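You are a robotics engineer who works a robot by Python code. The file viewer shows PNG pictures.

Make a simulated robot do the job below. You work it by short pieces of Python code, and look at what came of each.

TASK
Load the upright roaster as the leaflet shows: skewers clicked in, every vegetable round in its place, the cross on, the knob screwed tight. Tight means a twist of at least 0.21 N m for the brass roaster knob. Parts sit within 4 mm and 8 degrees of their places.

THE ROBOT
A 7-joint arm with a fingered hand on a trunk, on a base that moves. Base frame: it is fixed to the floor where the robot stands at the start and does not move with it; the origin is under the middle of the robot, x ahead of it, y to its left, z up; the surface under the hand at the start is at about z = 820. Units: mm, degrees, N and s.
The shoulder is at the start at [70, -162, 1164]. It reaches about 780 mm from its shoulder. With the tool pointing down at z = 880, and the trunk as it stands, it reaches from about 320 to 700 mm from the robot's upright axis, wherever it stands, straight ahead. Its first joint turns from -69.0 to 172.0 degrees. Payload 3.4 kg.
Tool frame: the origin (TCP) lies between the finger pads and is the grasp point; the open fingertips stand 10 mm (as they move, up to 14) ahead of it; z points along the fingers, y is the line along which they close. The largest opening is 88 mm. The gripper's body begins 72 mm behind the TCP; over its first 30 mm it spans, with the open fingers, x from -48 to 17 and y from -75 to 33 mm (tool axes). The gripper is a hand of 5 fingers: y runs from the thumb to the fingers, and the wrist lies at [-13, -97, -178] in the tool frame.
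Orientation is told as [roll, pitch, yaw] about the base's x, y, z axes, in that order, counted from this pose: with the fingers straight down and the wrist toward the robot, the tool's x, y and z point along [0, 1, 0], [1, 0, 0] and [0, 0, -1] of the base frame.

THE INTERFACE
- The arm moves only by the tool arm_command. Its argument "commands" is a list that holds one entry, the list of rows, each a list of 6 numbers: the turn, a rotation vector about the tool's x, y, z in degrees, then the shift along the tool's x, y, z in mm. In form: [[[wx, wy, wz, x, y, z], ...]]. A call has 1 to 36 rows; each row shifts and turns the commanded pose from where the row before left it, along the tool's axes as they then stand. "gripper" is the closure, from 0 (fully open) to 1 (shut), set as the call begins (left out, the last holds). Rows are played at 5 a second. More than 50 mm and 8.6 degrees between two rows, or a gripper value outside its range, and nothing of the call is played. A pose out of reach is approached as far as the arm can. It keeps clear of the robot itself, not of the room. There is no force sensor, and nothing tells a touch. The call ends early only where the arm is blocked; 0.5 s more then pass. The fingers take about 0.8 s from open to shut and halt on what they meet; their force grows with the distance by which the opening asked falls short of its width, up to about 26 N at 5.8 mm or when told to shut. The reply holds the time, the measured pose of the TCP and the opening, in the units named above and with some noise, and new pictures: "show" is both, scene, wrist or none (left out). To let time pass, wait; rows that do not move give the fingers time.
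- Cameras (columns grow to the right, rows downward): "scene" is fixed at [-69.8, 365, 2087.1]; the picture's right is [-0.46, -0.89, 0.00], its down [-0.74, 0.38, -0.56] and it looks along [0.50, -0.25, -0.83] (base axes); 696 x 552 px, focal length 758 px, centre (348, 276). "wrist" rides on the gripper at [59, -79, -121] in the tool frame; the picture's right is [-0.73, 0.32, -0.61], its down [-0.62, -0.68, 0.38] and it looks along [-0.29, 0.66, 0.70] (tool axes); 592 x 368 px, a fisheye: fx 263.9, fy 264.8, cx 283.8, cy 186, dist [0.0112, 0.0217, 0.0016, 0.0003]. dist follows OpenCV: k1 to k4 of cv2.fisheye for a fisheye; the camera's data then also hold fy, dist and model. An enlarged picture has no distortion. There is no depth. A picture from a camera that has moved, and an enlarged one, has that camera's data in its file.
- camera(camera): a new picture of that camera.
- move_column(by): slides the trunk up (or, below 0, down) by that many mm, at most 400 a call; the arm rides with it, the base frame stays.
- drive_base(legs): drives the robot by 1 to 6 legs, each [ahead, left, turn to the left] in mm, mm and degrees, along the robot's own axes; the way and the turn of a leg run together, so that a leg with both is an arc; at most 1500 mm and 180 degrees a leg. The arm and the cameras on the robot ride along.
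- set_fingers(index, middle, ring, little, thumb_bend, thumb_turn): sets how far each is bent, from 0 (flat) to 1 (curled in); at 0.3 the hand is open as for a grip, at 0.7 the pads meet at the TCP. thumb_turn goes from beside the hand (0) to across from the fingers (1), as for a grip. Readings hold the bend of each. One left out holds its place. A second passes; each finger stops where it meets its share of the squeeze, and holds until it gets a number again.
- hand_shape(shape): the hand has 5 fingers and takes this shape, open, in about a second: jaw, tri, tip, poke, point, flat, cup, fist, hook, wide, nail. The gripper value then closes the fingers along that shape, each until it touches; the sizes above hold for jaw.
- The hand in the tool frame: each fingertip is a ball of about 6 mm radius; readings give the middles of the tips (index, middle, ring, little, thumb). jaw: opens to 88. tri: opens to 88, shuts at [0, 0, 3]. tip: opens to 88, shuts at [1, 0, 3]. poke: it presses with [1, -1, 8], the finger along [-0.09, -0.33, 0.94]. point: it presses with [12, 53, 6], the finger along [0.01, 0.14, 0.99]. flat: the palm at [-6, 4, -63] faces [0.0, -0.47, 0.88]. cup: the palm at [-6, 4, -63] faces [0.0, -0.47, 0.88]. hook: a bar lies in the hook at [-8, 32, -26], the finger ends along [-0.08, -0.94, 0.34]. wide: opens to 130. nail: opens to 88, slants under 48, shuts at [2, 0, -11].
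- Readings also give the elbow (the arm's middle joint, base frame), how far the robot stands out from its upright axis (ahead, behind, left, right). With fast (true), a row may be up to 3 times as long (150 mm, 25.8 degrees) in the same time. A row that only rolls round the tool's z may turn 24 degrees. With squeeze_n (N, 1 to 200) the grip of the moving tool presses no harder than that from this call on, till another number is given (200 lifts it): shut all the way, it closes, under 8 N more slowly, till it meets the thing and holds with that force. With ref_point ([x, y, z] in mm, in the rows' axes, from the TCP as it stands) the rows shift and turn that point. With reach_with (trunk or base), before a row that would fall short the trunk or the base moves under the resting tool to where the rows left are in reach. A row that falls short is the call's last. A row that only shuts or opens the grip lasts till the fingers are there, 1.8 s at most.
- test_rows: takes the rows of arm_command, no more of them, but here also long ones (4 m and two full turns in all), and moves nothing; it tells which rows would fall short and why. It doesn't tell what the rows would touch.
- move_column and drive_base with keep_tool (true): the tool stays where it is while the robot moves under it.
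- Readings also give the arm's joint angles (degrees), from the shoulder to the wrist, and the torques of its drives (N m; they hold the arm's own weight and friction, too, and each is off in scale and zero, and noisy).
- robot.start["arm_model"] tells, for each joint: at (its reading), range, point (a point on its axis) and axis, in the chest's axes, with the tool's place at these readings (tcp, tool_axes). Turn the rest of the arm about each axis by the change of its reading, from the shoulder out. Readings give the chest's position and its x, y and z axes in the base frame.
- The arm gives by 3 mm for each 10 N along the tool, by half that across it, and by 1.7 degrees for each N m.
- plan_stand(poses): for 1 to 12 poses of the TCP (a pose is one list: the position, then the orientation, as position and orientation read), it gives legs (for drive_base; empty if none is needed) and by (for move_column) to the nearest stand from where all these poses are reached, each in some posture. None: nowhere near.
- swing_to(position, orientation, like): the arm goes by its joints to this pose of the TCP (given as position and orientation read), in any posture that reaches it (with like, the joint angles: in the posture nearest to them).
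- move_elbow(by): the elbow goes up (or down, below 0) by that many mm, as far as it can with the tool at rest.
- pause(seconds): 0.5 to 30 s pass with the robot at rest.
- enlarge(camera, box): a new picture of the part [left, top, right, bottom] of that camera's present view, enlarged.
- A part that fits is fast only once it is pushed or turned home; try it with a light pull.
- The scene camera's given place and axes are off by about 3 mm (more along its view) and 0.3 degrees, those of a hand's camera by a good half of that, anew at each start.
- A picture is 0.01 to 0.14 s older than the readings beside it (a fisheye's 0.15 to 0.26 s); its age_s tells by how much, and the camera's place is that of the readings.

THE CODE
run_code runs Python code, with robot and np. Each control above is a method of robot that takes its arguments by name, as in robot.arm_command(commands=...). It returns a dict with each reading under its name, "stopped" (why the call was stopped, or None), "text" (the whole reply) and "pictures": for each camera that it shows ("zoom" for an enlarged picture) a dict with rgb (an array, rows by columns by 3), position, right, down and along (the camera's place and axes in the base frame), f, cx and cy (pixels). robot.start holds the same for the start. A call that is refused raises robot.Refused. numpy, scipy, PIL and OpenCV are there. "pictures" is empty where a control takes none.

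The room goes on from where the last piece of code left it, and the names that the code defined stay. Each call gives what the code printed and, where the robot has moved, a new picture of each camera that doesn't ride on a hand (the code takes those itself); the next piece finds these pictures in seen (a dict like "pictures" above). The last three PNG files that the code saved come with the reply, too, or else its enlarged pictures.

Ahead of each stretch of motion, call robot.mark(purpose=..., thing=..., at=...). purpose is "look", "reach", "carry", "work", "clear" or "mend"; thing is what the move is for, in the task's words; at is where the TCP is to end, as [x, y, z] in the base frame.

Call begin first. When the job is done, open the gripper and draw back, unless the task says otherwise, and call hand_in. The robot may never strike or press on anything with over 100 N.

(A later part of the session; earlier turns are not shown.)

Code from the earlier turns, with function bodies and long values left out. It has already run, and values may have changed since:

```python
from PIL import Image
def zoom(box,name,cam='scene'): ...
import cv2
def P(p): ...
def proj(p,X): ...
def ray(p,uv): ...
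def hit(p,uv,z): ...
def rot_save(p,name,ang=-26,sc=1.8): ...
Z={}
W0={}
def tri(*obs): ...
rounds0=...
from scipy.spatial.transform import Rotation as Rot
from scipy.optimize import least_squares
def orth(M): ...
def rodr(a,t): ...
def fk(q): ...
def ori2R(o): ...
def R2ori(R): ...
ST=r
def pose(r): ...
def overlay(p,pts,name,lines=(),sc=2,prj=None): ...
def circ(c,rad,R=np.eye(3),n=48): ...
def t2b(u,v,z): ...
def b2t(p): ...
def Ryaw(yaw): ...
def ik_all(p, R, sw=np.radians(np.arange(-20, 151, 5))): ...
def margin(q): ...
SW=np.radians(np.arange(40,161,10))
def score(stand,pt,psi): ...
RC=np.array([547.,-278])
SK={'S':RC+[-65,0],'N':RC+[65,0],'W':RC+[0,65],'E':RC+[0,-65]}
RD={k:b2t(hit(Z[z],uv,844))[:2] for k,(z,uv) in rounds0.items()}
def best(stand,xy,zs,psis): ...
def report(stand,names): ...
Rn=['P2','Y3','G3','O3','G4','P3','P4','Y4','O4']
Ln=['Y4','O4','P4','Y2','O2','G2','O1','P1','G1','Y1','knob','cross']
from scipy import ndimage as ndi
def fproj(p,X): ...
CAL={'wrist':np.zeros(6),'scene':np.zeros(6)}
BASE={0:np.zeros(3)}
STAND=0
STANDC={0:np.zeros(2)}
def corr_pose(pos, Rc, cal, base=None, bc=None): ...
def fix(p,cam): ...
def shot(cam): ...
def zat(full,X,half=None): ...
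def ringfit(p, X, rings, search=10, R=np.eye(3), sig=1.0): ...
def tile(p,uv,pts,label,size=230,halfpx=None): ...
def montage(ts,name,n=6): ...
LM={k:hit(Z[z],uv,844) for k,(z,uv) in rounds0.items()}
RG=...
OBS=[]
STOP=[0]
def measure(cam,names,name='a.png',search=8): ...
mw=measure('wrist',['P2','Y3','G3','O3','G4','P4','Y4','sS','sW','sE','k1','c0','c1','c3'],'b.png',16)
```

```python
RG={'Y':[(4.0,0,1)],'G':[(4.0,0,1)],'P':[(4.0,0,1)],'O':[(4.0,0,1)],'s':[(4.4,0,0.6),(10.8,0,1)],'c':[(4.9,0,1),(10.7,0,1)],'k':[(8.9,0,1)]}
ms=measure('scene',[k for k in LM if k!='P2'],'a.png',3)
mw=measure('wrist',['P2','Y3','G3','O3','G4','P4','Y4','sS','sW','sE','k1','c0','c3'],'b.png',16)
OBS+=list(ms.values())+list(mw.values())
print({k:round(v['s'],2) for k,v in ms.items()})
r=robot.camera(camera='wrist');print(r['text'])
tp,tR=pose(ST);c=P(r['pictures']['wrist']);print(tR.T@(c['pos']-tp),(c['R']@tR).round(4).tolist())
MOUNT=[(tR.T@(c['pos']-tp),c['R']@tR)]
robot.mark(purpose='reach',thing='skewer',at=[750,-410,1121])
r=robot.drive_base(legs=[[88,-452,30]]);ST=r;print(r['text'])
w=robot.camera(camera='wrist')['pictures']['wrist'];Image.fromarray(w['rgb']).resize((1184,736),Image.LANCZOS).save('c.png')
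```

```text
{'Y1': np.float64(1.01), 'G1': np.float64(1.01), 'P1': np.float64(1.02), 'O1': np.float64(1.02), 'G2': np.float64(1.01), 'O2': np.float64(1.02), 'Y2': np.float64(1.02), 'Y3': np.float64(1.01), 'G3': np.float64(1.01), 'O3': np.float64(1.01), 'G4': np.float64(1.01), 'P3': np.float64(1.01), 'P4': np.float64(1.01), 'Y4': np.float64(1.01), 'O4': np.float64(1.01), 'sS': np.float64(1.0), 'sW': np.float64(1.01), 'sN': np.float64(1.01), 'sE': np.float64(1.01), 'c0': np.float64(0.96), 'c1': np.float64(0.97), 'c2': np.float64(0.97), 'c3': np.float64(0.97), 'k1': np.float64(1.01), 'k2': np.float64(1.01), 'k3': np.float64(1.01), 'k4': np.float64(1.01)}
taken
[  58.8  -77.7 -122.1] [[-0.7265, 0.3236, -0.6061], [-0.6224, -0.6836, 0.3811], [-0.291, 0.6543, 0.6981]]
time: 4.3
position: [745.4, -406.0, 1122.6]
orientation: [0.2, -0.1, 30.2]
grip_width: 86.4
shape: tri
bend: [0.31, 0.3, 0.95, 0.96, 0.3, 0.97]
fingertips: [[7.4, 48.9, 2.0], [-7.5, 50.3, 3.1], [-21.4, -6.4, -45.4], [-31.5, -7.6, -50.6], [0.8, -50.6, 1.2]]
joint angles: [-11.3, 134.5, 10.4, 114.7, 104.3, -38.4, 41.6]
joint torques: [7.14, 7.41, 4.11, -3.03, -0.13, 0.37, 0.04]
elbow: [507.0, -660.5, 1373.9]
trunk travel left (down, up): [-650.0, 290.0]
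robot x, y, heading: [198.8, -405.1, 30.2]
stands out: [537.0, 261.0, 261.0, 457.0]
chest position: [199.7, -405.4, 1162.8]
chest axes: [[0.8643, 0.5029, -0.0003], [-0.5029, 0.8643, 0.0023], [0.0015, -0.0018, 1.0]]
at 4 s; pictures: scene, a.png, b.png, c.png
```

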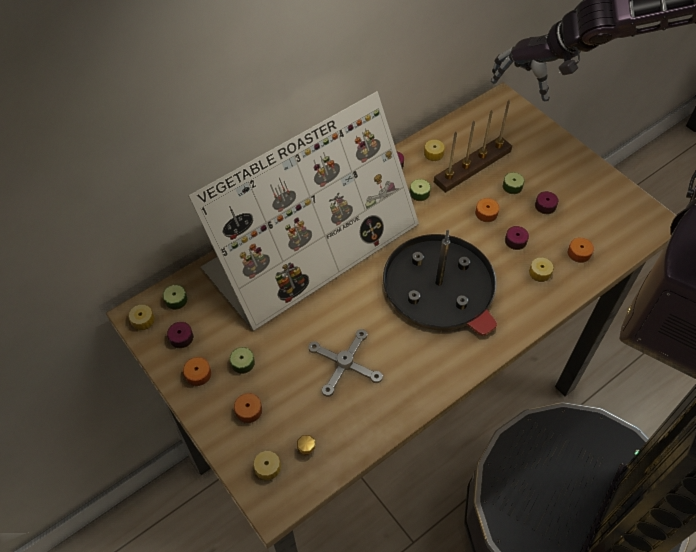

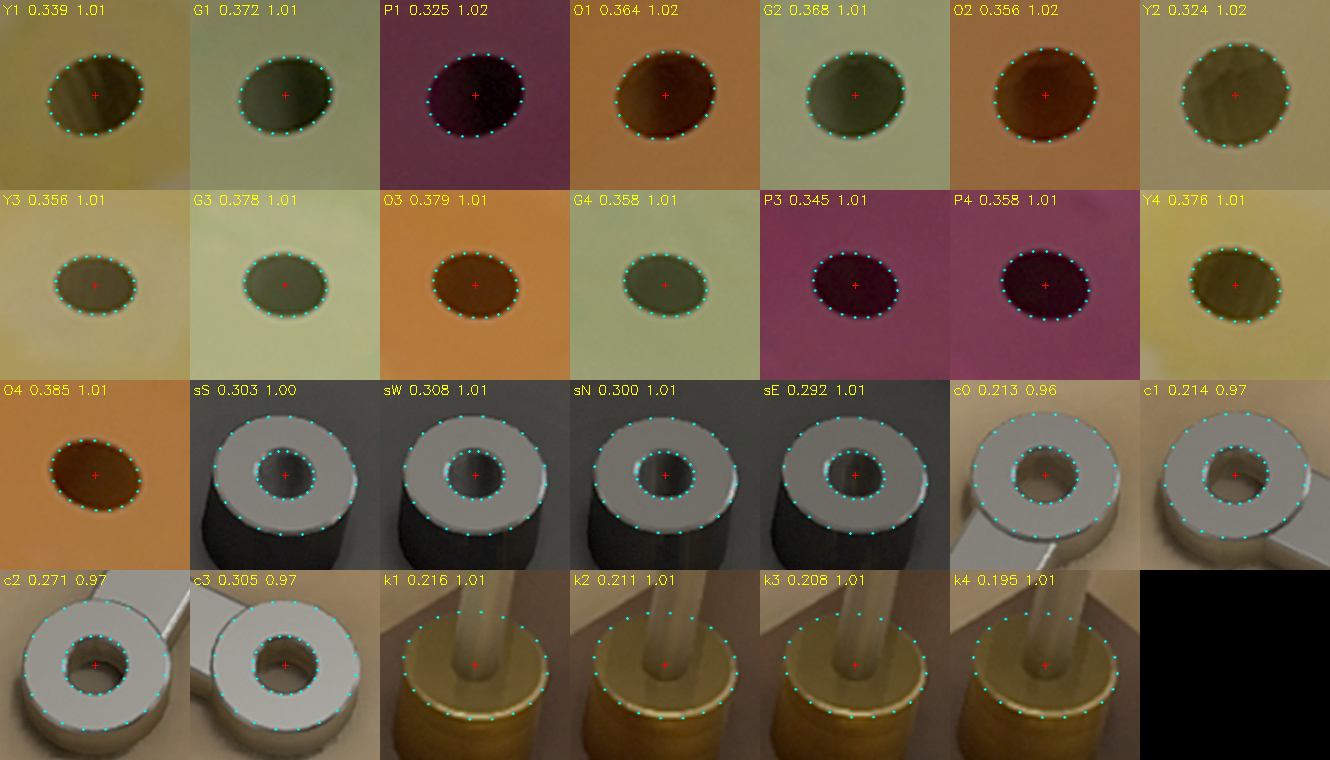

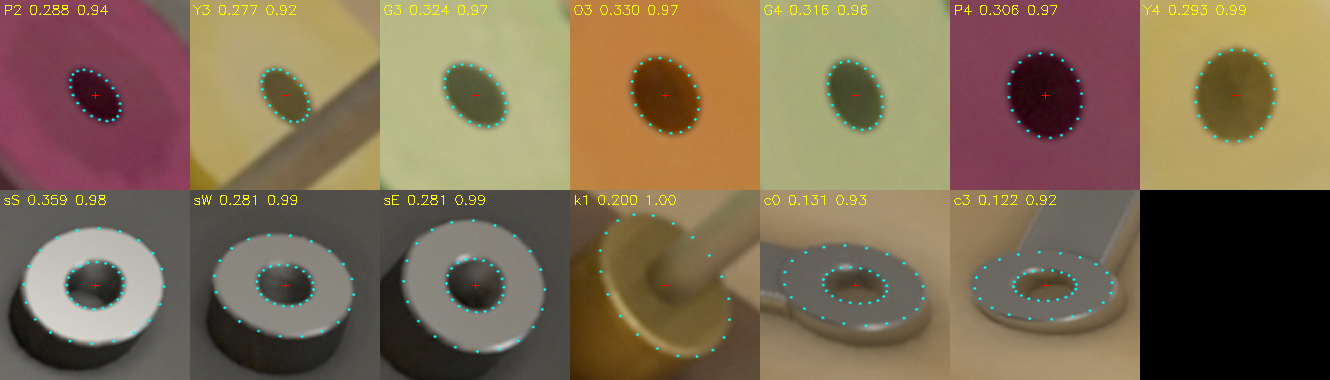

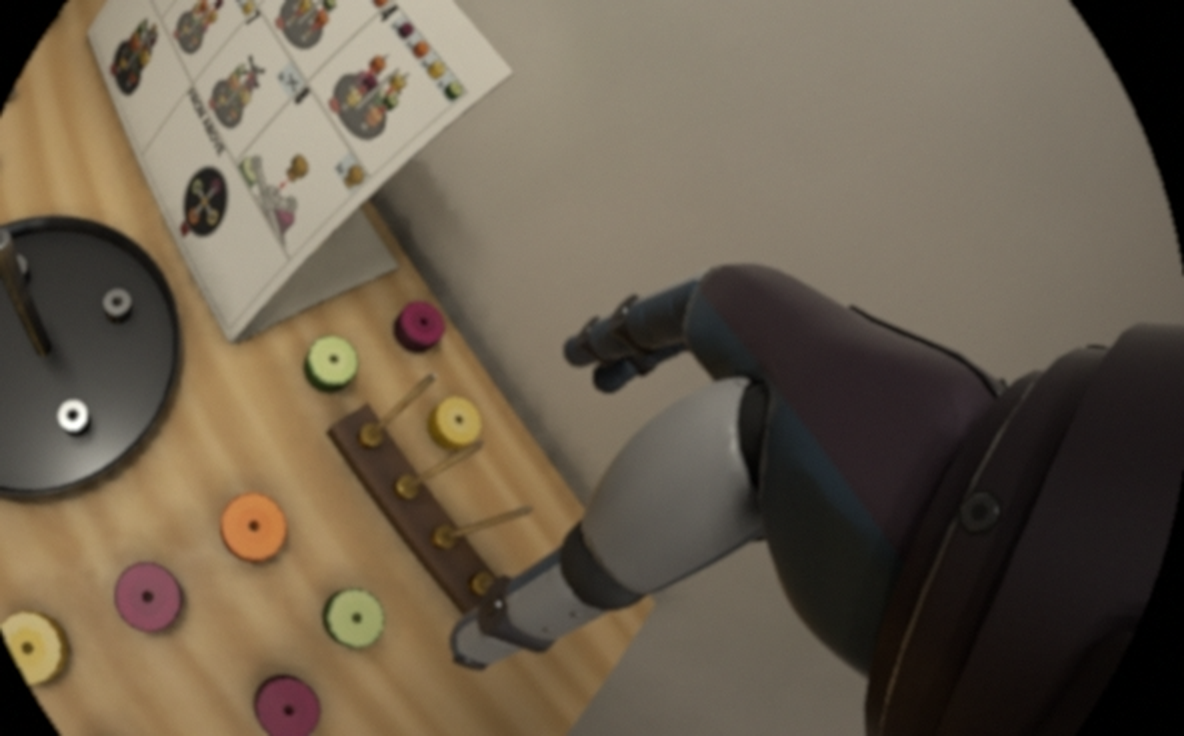

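```python
STAND=1;BASE[1]=np.zeros(3);STANDC[1]=np.array([198.8,-405.1]);STOP[0]+=1
mw=measure('wrist',['P2','Y3','G3','O3','G4','P4','P3','Y4','sN','sE','k1','k2','k3'],'a.png',14)
OBS+=list(mw.values())
def addmount(r):
    c=P(robot.camera(camera='wrist')['pictures']['wrist']);tp,tR=pose(r);MOUNT.append((tR.T@(c['pos']-tp),c['R']@tR));return MOUNT[-1]
print(addmount(ST))
PRI={}
def ba(verbose=True,sp=0.3,sr=0.06,sb=(1.5,0.15)):
    global POSEC
    lms=sorted({o['lm'] for o in OBS});stops=sorted({o['stop'] for o in OBS if o['cam']=='wrist'});stands=sorted(BASE)
    li={k:12+3*i for i,k in enumerate(lms)};n=12+3*len(lms);si={k:n+6*i for i,k in enumerate(stops)};n+=6*len(stops);bi={k:n+3*i for i,k in enumerate(stands)};n+=3*len(stands)
    x0=np.zeros(n);x0[:6]=CAL['wrist'];x0[6:12]=CAL['scene']
    for k in lms:x0[li[k]:li[k]+3]=LM[k]
    for k in stands:x0[bi[k]:bi[k]+3]=BASE[k]
    groups={}
    for o in OBS: groups.setdefault((o['cam'],o['stop'] if o['cam']=='wrist' else 0),[]).append(o)
    def res(x,det=False):
        out=[];D=[]
        for (cam,st),os_ in groups.items():
            o=os_[0]
            if cam=='wrist': pos,R=corr_pose(*o['raw'],x[:6]+x[si[st]:si[st]+6],x[bi[o['stand']]:bi[o['stand']]+3],STANDC[o['stand']])
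            else: pos,R=corr_pose(*o['raw'],x[6:12])
            X=np.array([x[li[o['lm']]:li[o['lm']]+3] for o in os_]);v=(X-pos)@R.T;nn=np.array([o['n'] for o in os_])
            e=(v[:,:2]-nn*v[:,2:])/np.sqrt(1+(nn**2).sum(1))[:,None]**1
            out.append((e/np.array([o.get('sig',0.2) for o in os_])[:,None]).ravel())
            if det: D+=[(cam,st,o['lm'],a) for o,a in zip(os_,e)]
        if det: return D
        out+=[x[:3]/1.8,x[3:6]/0.18,x[6:9]/[3,3,5],x[9:12]/0.3]
        for k in stops: out+=[x[si[k]:si[k]+3]/sp,x[si[k]+3:si[k]+6]/sr]
        for k in stands: out+=[x[bi[k]:bi[k]+3]/(np.array([sb[0],sb[0],sb[1]])*(1 if k else 0.3))]
        for g in ('Y','G','P','O','s','c','k','t'):
            zs=np.array([x[li[k]+2] for k in lms if k[0]==g])
            if len(zs)>1: out.append((zs-zs.mean())/0.15)
        for k in lms: out.append((x[li[k]:li[k]+3]-x0[li[k]:li[k]+3])/60)
        return np.concatenate(out)
    s=least_squares(res,x0,loss='soft_l1',f_scale=2.5,x_scale='jac',max_nfev=30);x=s.x
    sd=np.sqrt(np.diag(np.linalg.inv(s.jac.T@s.jac)))
    CAL['wrist']=x[:6].copy();CAL['scene']=x[6:12].copy()
    for k in lms: LM[k]=x[li[k]:li[k]+3].copy()
    for k in stands: BASE[k]=x[bi[k]:bi[k]+3].copy()
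    POSEC={k:x[si[k]:si[k]+6].copy() for k in stops}
    with np.printoptions(precision=2):
        print('wrist',x[:6],sd[:6]);print('scene',x[6:12],sd[6:12]);print('base',BASE)
        D=res(x,True);print('rms',np.sqrt(np.mean([d[3]**2 for d in D])),[(d[:3],d[3]) for d in D if np.abs(d[3]).max()>0.5])
        print('last pose corr',[POSEC[k] for k in stops[-3:]])
        if verbose:
            for k in lms: print(k,LM[k],sd[li[k]:li[k]+3])
ba()
```

```text
(array([  57.4,  -77.6, -122.1]), array([[-0.7,  0.3, -0.6],
       [-0.6, -0.7,  0.4],
       [-0.3,  0.7,  0.7]]))
wrist [-0.18 -0.08  0.56  0.03  0.11 -0.06] [1.57 1.61 1.66 0.11 0.1  0.12]
scene [-1.06 -0.76 -2.42  0.29 -0.1   0.04] [2.36 2.24 4.24 0.09 0.1  0.13]
base {0: array([ 0.03, -0.1 ,  0.  ]), 1: array([-0.69,  0.97, -0.03])}
rms 0.03977826571774156 []
last pose corr [array([ 0.12, -0.03, -0.07,  0.02,  0.02, -0.02]), array([-0.12,  0.03,  0.08, -0.01, -0.01,  0.01])]
G1 [800.38 303.92 846.6 ] [2.49 2.38 2.52]
G2 [610.98 240.62 846.6 ] [1.98 2.09 2.52]
G3 [ 818.78 -262.45  846.6 ] [2.2  2.04 2.52]
G4 [ 742.34 -453.28  846.61] [2.15 2.34 2.52]
O1 [627.47 323.21 846.49] [2.14 2.3  2.51]
O2 [517.32 268.19 846.49] [1.91 2.12 2.51]
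O3 [ 705.05 -361.16  846.49] [2.01 2.1  2.5 ]
O4 [ 529.13 -473.6   846.49] [1.92 2.31 2.51]
P1 [715.08 324.23 846.69] [2.33 2.36 2.5 ]
P2 [ 917.5  -252.22  846.71] [2.51 2.15 2.5 ]
P3 [ 663.86 -485.19  846.69] [2.06 2.37 2.5 ]
P4 [ 614.72 -375.    846.67] [1.88 2.08 2.49]
Y1 [786.06 377.27 846.87] [2.58 2.56 2.58]
Y2 [404.32 280.9  846.87] [1.87 2.13 2.58]
Y3 [ 905.38 -349.88  846.86] [2.49 2.28 2.57]
Y4 [ 525.52 -373.02  846.87] [1.78 2.04 2.58]
c0 [562.14  15.85 829.68] [1.72 1.74 2.51]
c1 [578.99 107.94 829.67] [1.82 1.85 2.51]
c2 [487.08 124.71 829.67] [1.74 1.84 2.51]
c3 [470.23  32.68 829.67] [1.67 1.73 2.51]
k1 [ 818.87 -334.24  856.11] [2.23 2.14 2.51]
k2 [ 827.98 -383.46  856.13] [2.29 2.25 2.52]
k3 [ 837.13 -432.74  856.11] [2.35 2.36 2.52]
k4 [ 846.18 -481.97  856.12] [2.44 2.51 2.52]
sE [ 607.97 -241.57  846.01] [1.8  1.84 2.45]
sN [ 660.98 -164.57  845.99] [1.86 1.81 2.46]
sS [ 531.02 -188.61  846.  ] [1.69 1.73 2.46]
sW [ 583.87 -111.66  845.99] [1.72 1.71 2.46]
at 4 s; pictures: a.png
```

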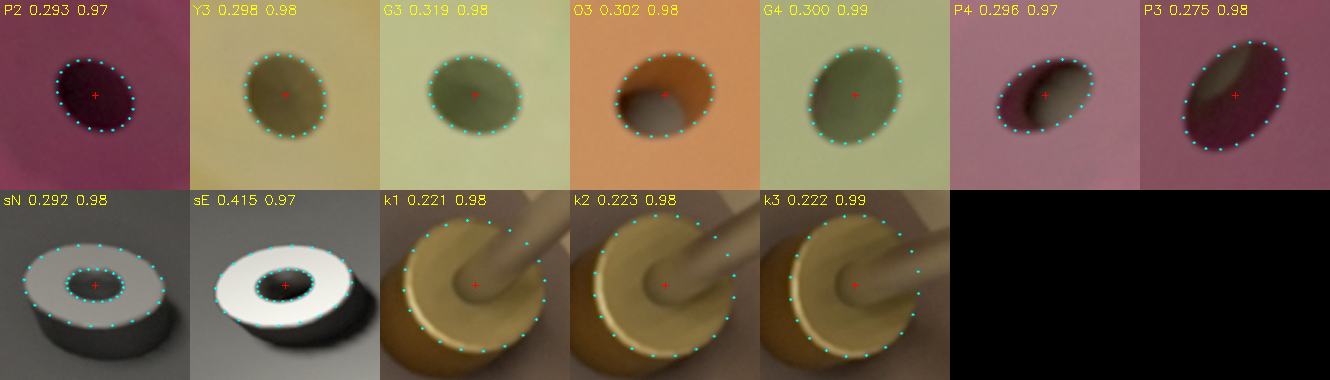

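```python
def rawfix(p,cam,stand=None):
    global STAND
    s=STAND;STAND=s if stand is None else stand
    q=dict(p)
    if 'raw' in p: q['position']=p['raw'][0];q['right'],q['down'],q['along']=p['raw'][1]
    q=fix(q,cam);STAND=s;return q
def zv(p,uv,xy):
    o,d=ray(p,uv);t=((np.array(xy[:2])-o[:2])@d[:2])/(d[:2]@d[:2]);X=o+t*d;return X[2],np.linalg.norm(X[:2]-xy[:2])
zr=rawfix(Z['rack'],'scene');zo=rawfix(Z['roaster'],'scene');wo=rawfix(W0['roaster'],'wrist',0);wr=rawfix(W0['rack'],'wrist',0)
for k,uv in zip('1234',[(265,208),(356,154),(445,101),(532,49.5)]): print(k,zv(zr,uv,LM['k'+k]))
print(zv(wr,(433,191),LM['k1']),zv(wr,(520,260),LM['k2']))
C0=np.mean([LM['s'+k] for k in 'SWNE'],0);print(C0)
print('post',zv(zo,(384.5,48),C0),zv(zo,(376,100),C0),zv(wo,(453,92),C0),zv(wo,(428,135),C0),'floor',zv(zo,(342,287),C0))
fw=shot('wrist');fs=shot('scene')
p=zat(fw,LM['k2']+[0,0,60],62);L=[]
for k in '123':
    X=LM['k'+k];L+=[circ(X,9),circ(X-[0,0,12],9),circ(X+[0,0,110],3),np.array([X,X+[0,0,122]])]
overlay(p,[],'a.png',L)
p=zat(fs,LM['k1']+[0,0,40],40);overlay(p,[],'b.png',L)
Image.fromarray(fw['rgb']).resize((1184,736),Image.LANCZOS)
pw=fix(robot.enlarge(camera='wrist',box=[100,10,280,190])['pictures']['zoom'],'wrist');Image.fromarray(pw['rgb']).save('c.png')
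```

```text
1 (np.float64(978.1314256713708), np.float64(0.11432188734120315))
2 (np.float64(978.2603857737895), np.float64(0.21094567790998367))
3 (np.float64(978.4113853477768), np.float64(0.26480669037433907))
4 (np.float64(978.4629495362274), np.float64(0.28082693268311787))
(np.float64(977.5054855598637), np.float64(0.13811276507919562)) (np.float64(977.9543995533253), np.float64(0.059807838443437594))
[ 596.  -176.6  846. ]
post (np.float64(999.4129573436333), np.float64(0.008005334195029346)) (np.float64(965.3154784960068), np.float64(0.2328878801046682)) (np.float64(998.4691286742969), np.float64(0.6545504653760108)) (np.float64(965.8879181668453), np.float64(0.37752622409127007)) floor (np.float64(829.7631690952041), np.float64(0.2694190222671262))
at 4 s; pictures: a.png, b.png, c.png
```

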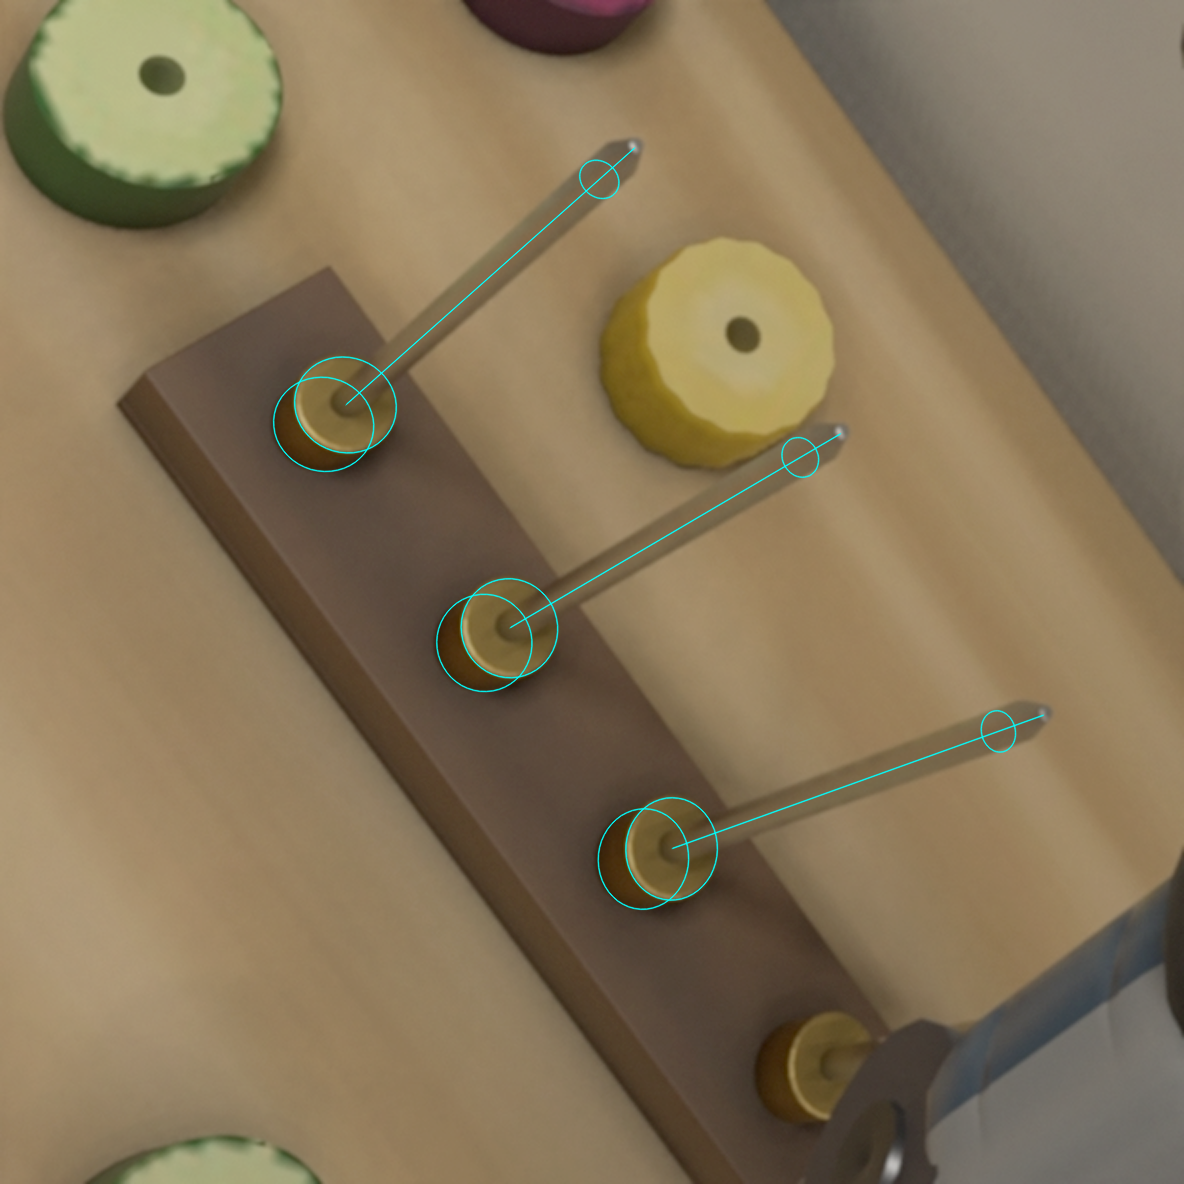

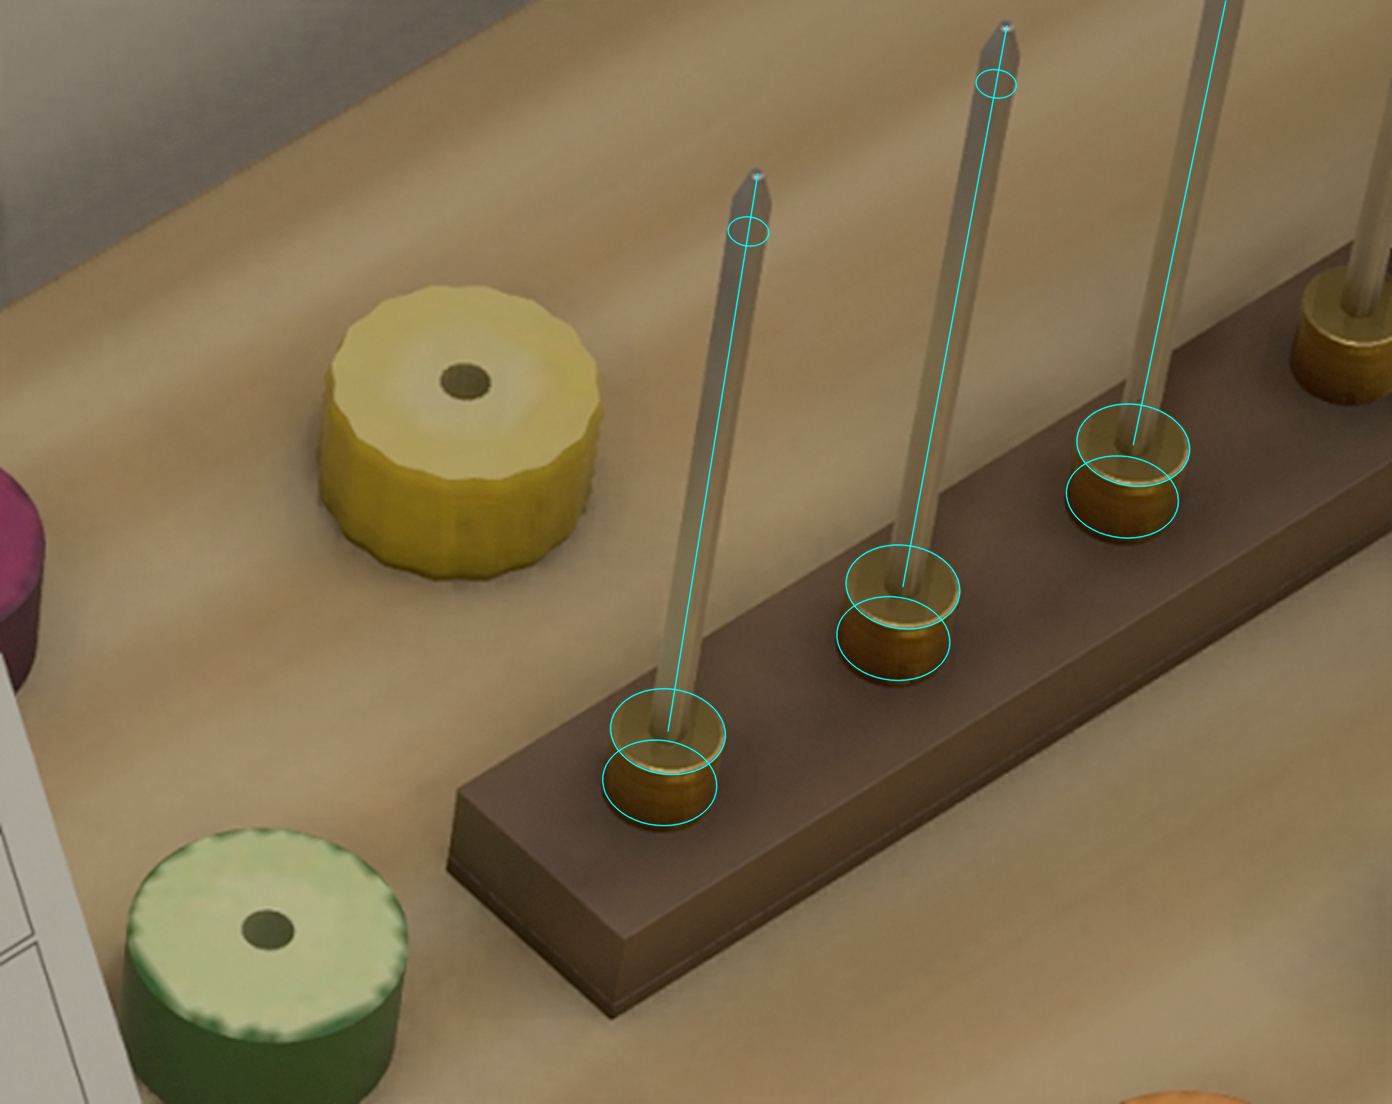

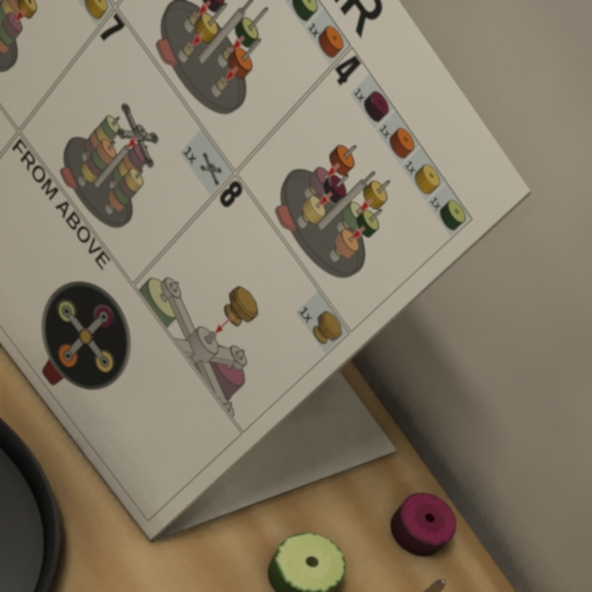

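```python
fs=shot('scene')
print('leaf top R',tri((pw,(530,192)),(fs,(378,92.5))),'front R',hit(pw,(152,540),822),'back R',hit(pw,(396,451),822))
LT=tri((pw,(530,192)),(fs,(378,92.5)))[0]
print(b2t(LT),b2t(hit(pw,(152,540),822)),b2t(hit(pw,(396,451),822)),b2t(hit(fs,(190,194),LT[2])),b2t(hit(fs,(254,329),822)),b2t(hit(fs,(202,267),822)))
def w2r(p):
    b=BASE[STAND];c=np.array([*STANDC[STAND],0.]);return rodr([0,0,1],-np.radians(b[2]))@(np.array(p,float)-c-[b[0],b[1],0])+c
def r2w(p):
    b=BASE[STAND];c=np.array([*STANDC[STAND],0.]);return rodr([0,0,1],np.radians(b[2]))@(np.array(p,float)-c)+c+[b[0],b[1],0]
def now():
    p,R=pose(ST);return r2w(p),rodr([0,0,1],np.radians(BASE[STAND][2]))@R
def plan(wps,vmax=46,acc=18,vend=None,slow=0,v0=None,rad=45,start=None,wmax=8.0):
    # wps: [(pos, yaw|R|None)] in world; corners are rounded; returns poses per row
    p0,R0=start or now();Ps=[p0];Rs=[R0]
    for w in wps:
        Ps.append(np.array(w[0],float));o=w[1];Rs.append(Rs[-1] if o is None else (Ryaw(o) if np.isscalar(o) else o))
    Vs=[np.zeros(3)]
    for i in range(1,len(Rs)): Vs.append(np.degrees(Rot.from_matrix(Rs[i]@R0.T).as_rotvec()))
    k=vmax/wmax;X=np.array([np.r_[p,v*k] for p,v in zip(Ps,Vs)])
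    D=[X[0]]
    for i in range(1,len(X)-1):
        a=X[i-1]-X[i];b=X[i+1]-X[i];r_=wps[i-1][2] if len(wps[i-1])>2 else rad
        la=np.linalg.norm(a[:3])+1e-6;lb=np.linalg.norm(b[:3])+1e-6
        A=X[i]+a*min(r_/la,0.5 if i>1 else 0.9);B=X[i]+b*min(r_/lb,0.5 if i<len(X)-2 else 0.9)
        for t in np.linspace(0,1,13): D.append((1-t)**2*A+2*t*(1-t)*X[i]+t*t*B)
    D.append(X[-1]);D=np.array(D);d=np.diff(D,axis=0)
    s=np.r_[0,np.cumsum(np.maximum(np.linalg.norm(d[:,:3],axis=1),np.linalg.norm(d[:,3:],axis=1))+1e-9)];L=s[-1]
    g=np.linspace(0,L,400);v=np.minimum(vmax,np.minimum(np.sqrt(2*acc*g+(acc*.4)**2),np.sqrt(2*acc*(L-g)+(acc*.3)**2)))
    if vend: v=np.minimum(v,np.sqrt(vend**2+2*acc*np.maximum(0,L-g-slow)))
    if v0: v=np.minimum(v,np.sqrt(v0[0]**2+2*acc*np.maximum(0,g-v0[1])))
    t=np.r_[0,np.cumsum(np.diff(g)/(0.5*(v[1:]+v[:-1])))];n=max(1,int(np.ceil(t[-1])))
    ss=np.interp(np.linspace(0,t[-1],n+1),t,g);Y=np.stack([np.interp(ss,s,D[:,j]) for j in range(6)],1)
    return [(y[:3],Rot.from_rotvec(np.radians(y[3:]/k)).as_matrix()@R0) for y in Y]
def torows(ps):
    return [[float(round(a,3)) for a in np.r_[np.degrees(Rot.from_matrix(Ra.T@Rb).as_rotvec()),Ra.T@(pb-pa)]] for (pa,Ra),(pb,Rb) in zip(ps[:-1],ps[1:])]
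def brief(r):
    p,R=now();print('t',r['time'],'stop',r['stopped'],'p',p,'ori',R2ori(R),'w',r['grip_width'],'q',r['joint angles'] if 'joint angles' in r else '', 'tq',r['joint torques'],'chest z',r['chest position'][2])
    ex=[l for l in r['text'].split('\n') if l.split(':')[0] not in ('time','position','orientation','grip_width','shape','bend','fingertips','joint angles','joint torques','elbow','trunk travel left (down, up)','robot x, y, heading','stands out','chest position','chest axes')]
    if ex: print(ex)
def run(rows,**kw):
    global ST
    ST=robot.arm_command(commands=[rows],**kw);STOP[0]+=1;brief(ST);return ST
def go(wps,gripper=None,squeeze_n=None,test=True,tail=0,**pk):
    rows=torows(plan(wps,**pk))+[[0]*6]*tail
    if test:
        t=robot.test_rows(commands=[rows])['text']
        if 'short' in t and 'no row' not in t.lower() and 'none' not in t.lower(): print('TEST:',t);raise RuntimeError('would fall short')
    kw={}
    if gripper is not None: kw['gripper']=gripper
    if squeeze_n is not None: kw['squeeze_n']=squeeze_n
    r=run(rows,**kw);print('   rows',len(rows),'err',now()[0]-np.array(wps[-1][0]));return r
K=LM['k4'];wp=[([K[0],K[1],1030],26),([K[0],K[1],1003],26)]
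rows=torows(plan(wp));print(np.array(rows));print(robot.test_rows(commands=[rows])['text'])
```

```text
leaf top R (array([ 890.3, -188.7, 1087. ]), [1.5, 1.5]) front R [ 746.1 -214.7  822. ] back R [ 934.6 -178.9  822. ]
[ 841.6 -346.3 1087. ] [ 695.1 -345.9  822. ] [ 886.9 -344.7  822. ] [ 840.6   70.8 1087. ] [694.2  68.7 822. ] [880.7  71.9 822. ]
[[  0.   -0.    0.4 -11.5   4.8   9. ]
 [  0.   -0.    0.9 -24.1  10.2  19. ]
 [  0.   -0.1   1.2 -32.6  14.5  25.9]
 [  0.   -0.1   1.1 -31.   14.6  26.9]
 [  0.   -0.    0.6 -15.1   7.5  25.1]
 [  0.   -0.    0.1  -1.6   0.8  13.5]]
every row is in reach
fingertips at the last pose, as now bent (base frame): [[887.0, -454.0, 1001.0], [894.0, -466.0, 1000.0], [850.0, -503.0, 1049.0], [854.0, -513.0, 1054.0], [801.0, -504.0, 1002.0]]
at 4 s; pictures: scene
```

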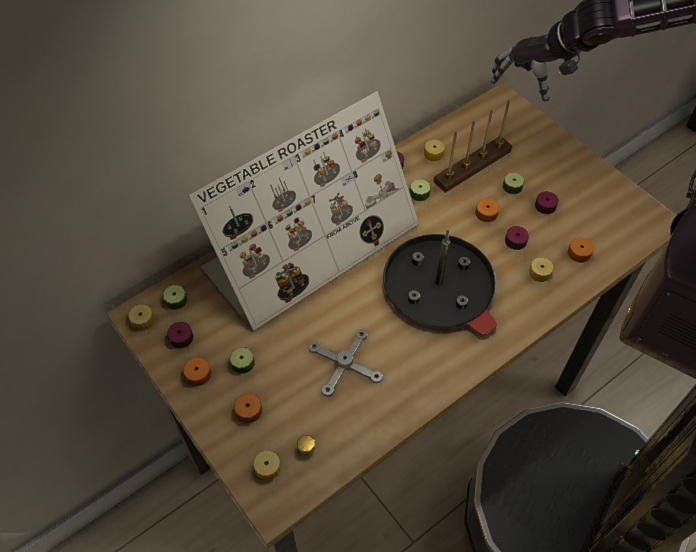

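```python
robot.mark(purpose='reach',thing='skewer',at=[K[0],K[1],943])
go(wp,gripper=0.55)
print(ST['fingertips'],addmount(ST))
mw=measure('wrist',['P2','Y3','G3','O3','G4','P3','k1','k2','k3','k4'],'a.png',5)
fw=shot('wrist');tp,tR=now()
p=zat(fw,tp,75);pts={n:tp+tR@np.array(f) for n,f in zip('imrlt',ST['fingertips'])};pts['tip']=LM['k4']+[0,0,122];pts['tcp']=tp
def sph(p,c,r):
    d=c-p['position'];d/=np.linalg.norm(d);a=np.cross(d,[0,0,1]);a/=np.linalg.norm(a);return circ(c,r,np.stack([a,np.cross(d,a),d],1))
overlay(p,pts,'b.png',[sph(p,pts[n],6) for n in 'imt'])
p=zat(shot('scene'),tp+[0,0,20],45);overlay(p,pts,'c.png',[sph(p,pts[n],6) for n in 'imt'])
```

```text
t 6.6 stop None p [ 845.7 -480.9 1002. ] ori [-0.2 -0.  26.2] w 39.1 q [-32.9, 123.3, 8.4, 96.1, 97.3, -26.8, 30.7] tq [8.92, 9.02, 4.32, -2.01, -0.06, 0.45, 0.01] chest z 1162.8
["joints allow a turn about the tool's z of: [0.0, -80.0]"]
   rows 6 err [-0.5  1.1 -1. ]
[[7.3, 25.8, 3.1], [-7.3, 26.3, 3.1], [-21.1, -6.6, -47.4], [-30.6, -7.4, -51.8], [-0.4, -27.1, 1.9]] (array([  57.7,  -79.9, -120.4]), array([[-0.7,  0.3, -0.6],
       [-0.6, -0.7,  0.4],
       [-0.3,  0.7,  0.7]]))
at 7 s; pictures: scene, a.png, b.png, c.png
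```

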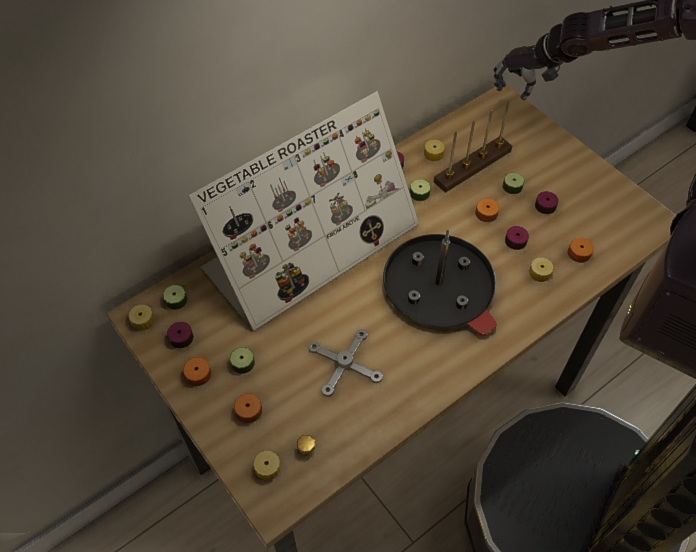

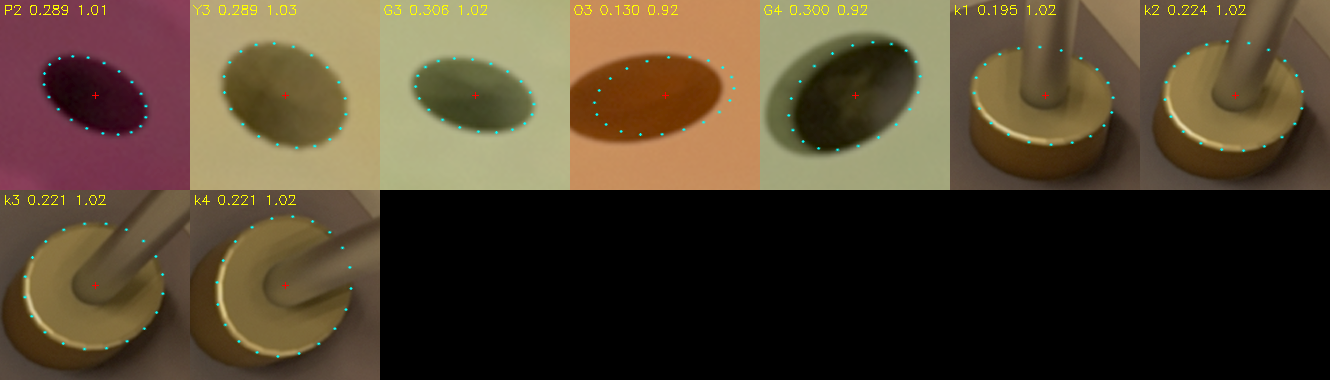

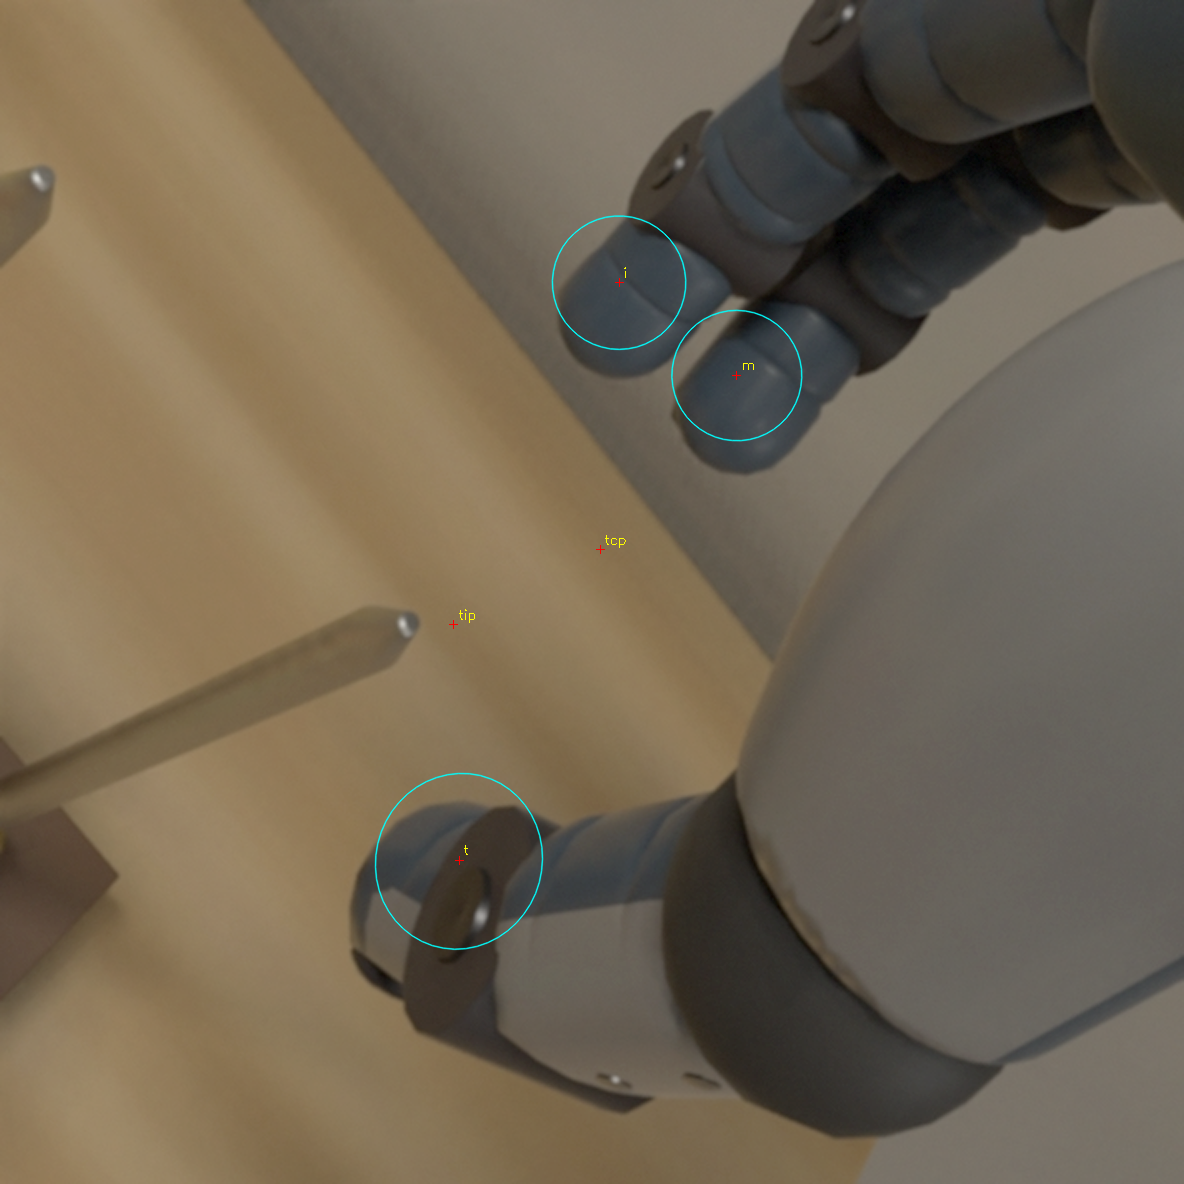

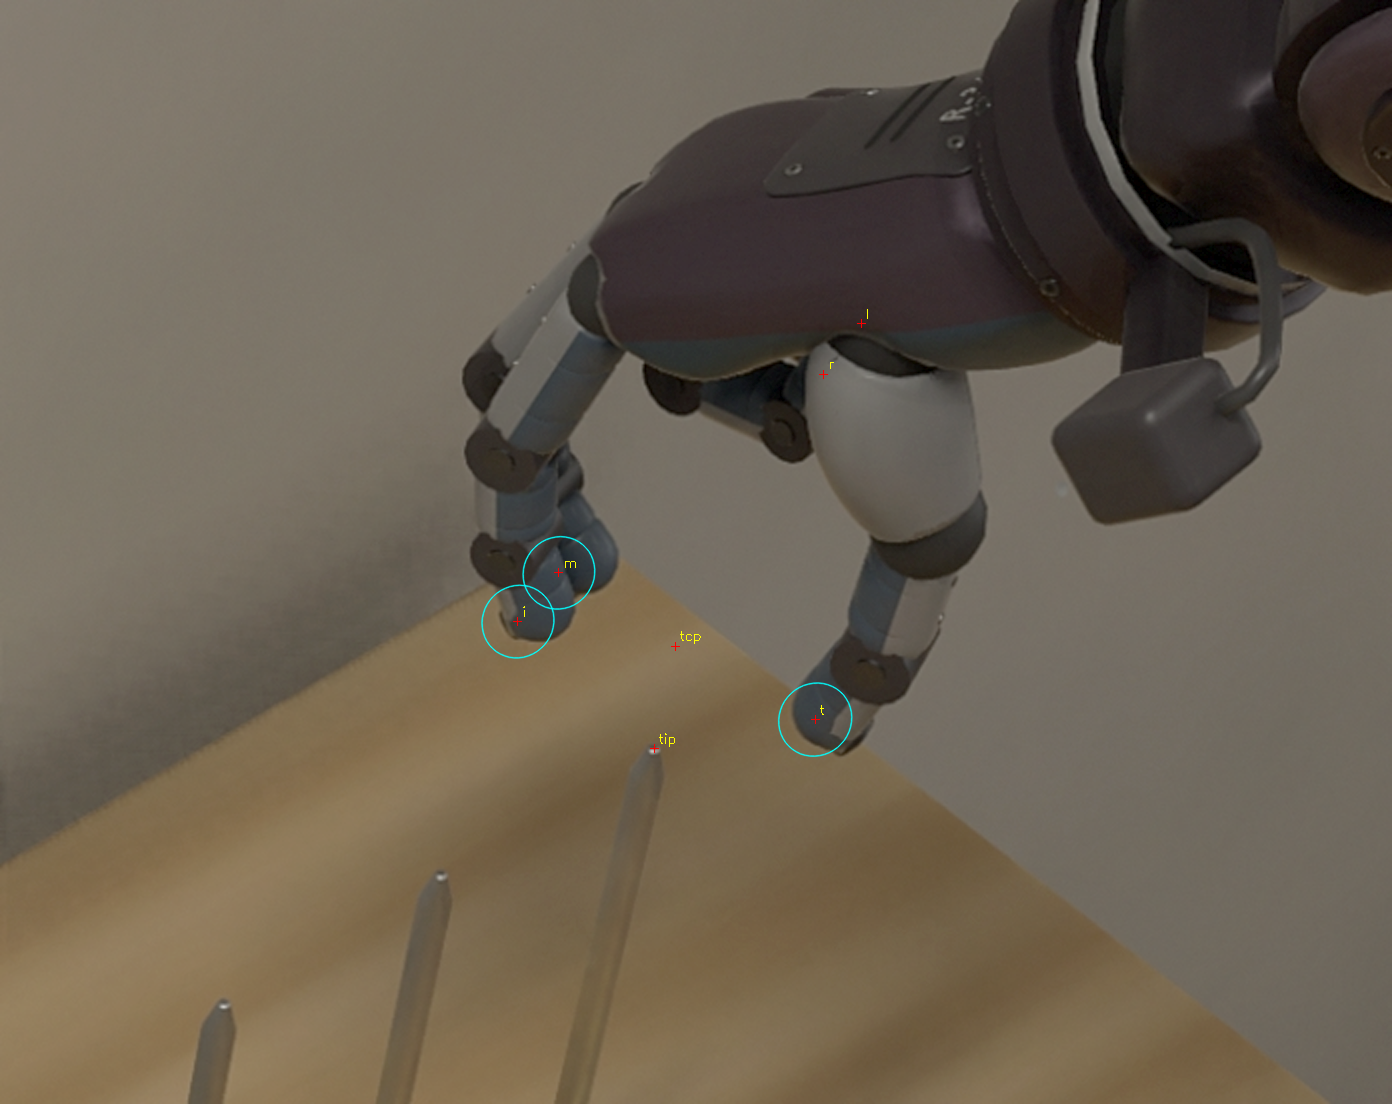

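```python
for i in range(3):
    r=robot.camera(camera='wrist');w=r['pictures']['wrist'];print(w['position'],np.round(w['along'],4).tolist(),w['age_s'],[k for k in r])
print(ST['text'])
mw=measure('wrist',['P2','Y3','G3','O3','G4','P3','k1','k2','k3','k4'],'a.png',9)
for k in mw: print(k,mw[k]['d'])
fw=shot('wrist');p=zat(fw,tp,75)
overlay(p,pts,'b.png',[sph(p,pts[n],6) for n in 'imt'],sc=1)
```

```text
[ 749.  -464.7 1122.2] [0.7179, 0.0282, -0.6956] 0.217 ['stopped', 'text', 'taken', 'pictures']
[ 749.  -464.7 1122.2] [0.7179, 0.0282, -0.6956] 0.217 ['stopped', 'text', 'taken', 'pictures']
[ 749.  -464.7 1122.2] [0.7179, 0.0282, -0.6956] 0.217 ['stopped', 'text', 'taken', 'pictures']
time: 6.6
position: [846.4, -481.6, 1002.0]
orientation: [-0.2, 0.0, 26.2]
grip_width: 39.1
shape: tri
bend: [0.52, 0.52, 0.95, 0.96, 0.53, 1.0]
fingertips: [[7.3, 25.8, 3.1], [-7.3, 26.3, 3.1], [-21.1, -6.6, -47.4], [-30.6, -7.4, -51.8], [-0.4, -27.1, 1.9]]
joint angles: [-32.9, 123.3, 8.4, 96.1, 97.3, -26.8, 30.7]
joint torques: [8.92, 9.02, 4.32, -2.01, -0.06, 0.45, 0.01]
elbow: [569.8, -672.5, 1294.3]
joints allow a turn about the tool's z of: [0.0, -80.0]
trunk travel left (down, up): [-650.0, 290.0]
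robot x, y, heading: [198.8, -405.1, 30.2]
stands out: [576.0, 261.0, 261.0, 489.0]
chest position: [199.8, -405.3, 1162.8]
chest axes: [[0.8643, 0.5029, -0.0005], [-0.5029, 0.8643, 0.0023], [0.0015, -0.0017, 1.0]]
P2 [-4.1  1.6  0. ]
Y3 [-4.   1.6  0. ]
G3 [-4.   1.7  0. ]
O3 [-4.   1.8  0. ]
G4 [-4.1  2.1  0. ]
k1 [-4.1  2.2  0. ]
k2 [-4.   2.1  0. ]
k3 [-4.1  2.2  0. ]
k4 [-4.   2.1  0. ]
at 7 s; pictures: a.png, b.png
```

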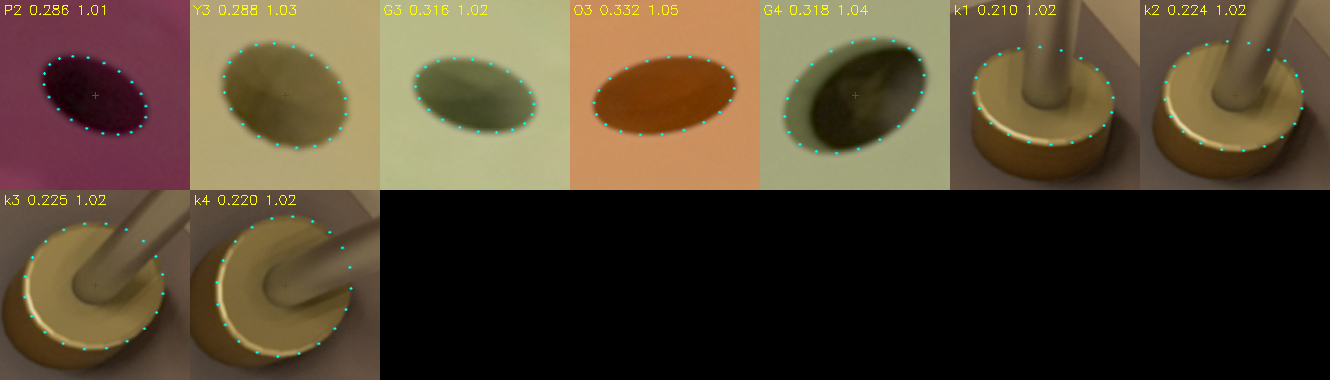

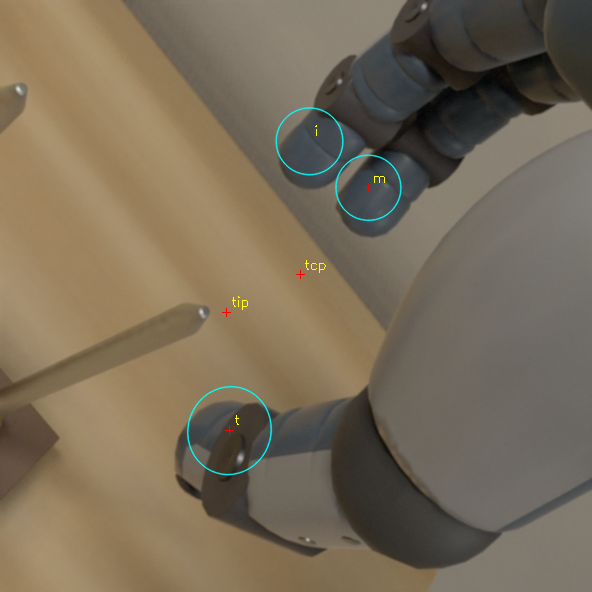

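```python
for i in '1234': LM['t'+i]=LM['k'+i]+[0,0,122]
def manual(p,k,uv,sig=0.3):
    return dict(lm=k,cam=p['cam'],raw=p['raw'],n=np.array([(uv[0]-p['cx'])/p['f'],(uv[1]-p['cy'])/p['f']]),stop=STOP[0],stand=STAND,sig=sig)
obs=list(mw.values())+[manual(p,'t4',(204,312)),manual(p,'t3',(21,90))]
def pnp(obs,pos0,R0,sp=10,sr=1):
    X=np.array([LM[o['lm']] for o in obs]);nn=np.array([o['n'] for o in obs])
    def f(x):
        pos,R=corr_pose(pos0,R0,x);v=(X-pos)@R.T
        return np.r_[((v[:,:2]-nn*v[:,2:])/np.sqrt(1+(nn**2).sum(1))[:,None]).ravel()/0.2,x[:3]/sp,x[3:]/sr]
    s=least_squares(f,np.zeros(6),loss='soft_l1',f_scale=2);return (*corr_pose(pos0,R0,s.x),s.fun[:-6].reshape(-1,2)*0.2,s.x)
c=P(fw);pos,Rc,e,x=pnp(obs,c['pos'],c['R'])
with np.printoptions(precision=2):
    print(e.T,x,pos-c['pos'])
    print('mount by pnp',tR.T@(pos-tp))
    for m in MOUNT: print(m[0],np.degrees(Rot.from_matrix(m[1]@MOUNT[0][1].T).as_rotvec()))
    print(np.degrees(Rot.from_matrix(Rc@tR@MOUNT[0][1].T).as_rotvec()))
    for r_ in (robot.start,ST):
        p_,R_,_,_=fk(np.array(r_['joint angles']));Rch=np.array(r_['chest axes']).T
        print(Rch@p_+r_['chest position'],R2ori(Rch@R_),r_['position'],r_['orientation'])
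```

```text
[[-0.02 -0.16 -0.01  0.02 -0.02  0.14  0.04  0.08 -0.04 -0.07  0.06]
 [-0.02 -0.23 -0.04 -0.13 -0.01  0.15  0.1   0.13  0.07  0.04 -0.13]] [ 4.07  0.9   3.03  0.09 -0.11  0.06] [ 4.35 -2.76  0.04]
mount by pnp [  53.38  -76.89 -119.95]
[  58.81  -77.67 -122.07] [-0.  0.  0.]
[  57.4   -77.59 -122.14] [-0.11  0.02  0.08]
[  57.75  -79.93 -120.4 ] [-0.19 -0.02 -0.06]
[-0.31 -0.02 -0.05]
[ 473.14 -274.59 1122.2 ] [-0.09  0.07 -0.  ] [472.5, -277.5, 1121.5] [0.1, -0.2, 0.0]
[ 845.48 -480.4  1000.71] [-0.24  0.07 26.2 ] [846.4, -481.6, 1002.0] [-0.2, 0.0, 26.2]
at 7 s; pictures: none, as the robot has not moved
```

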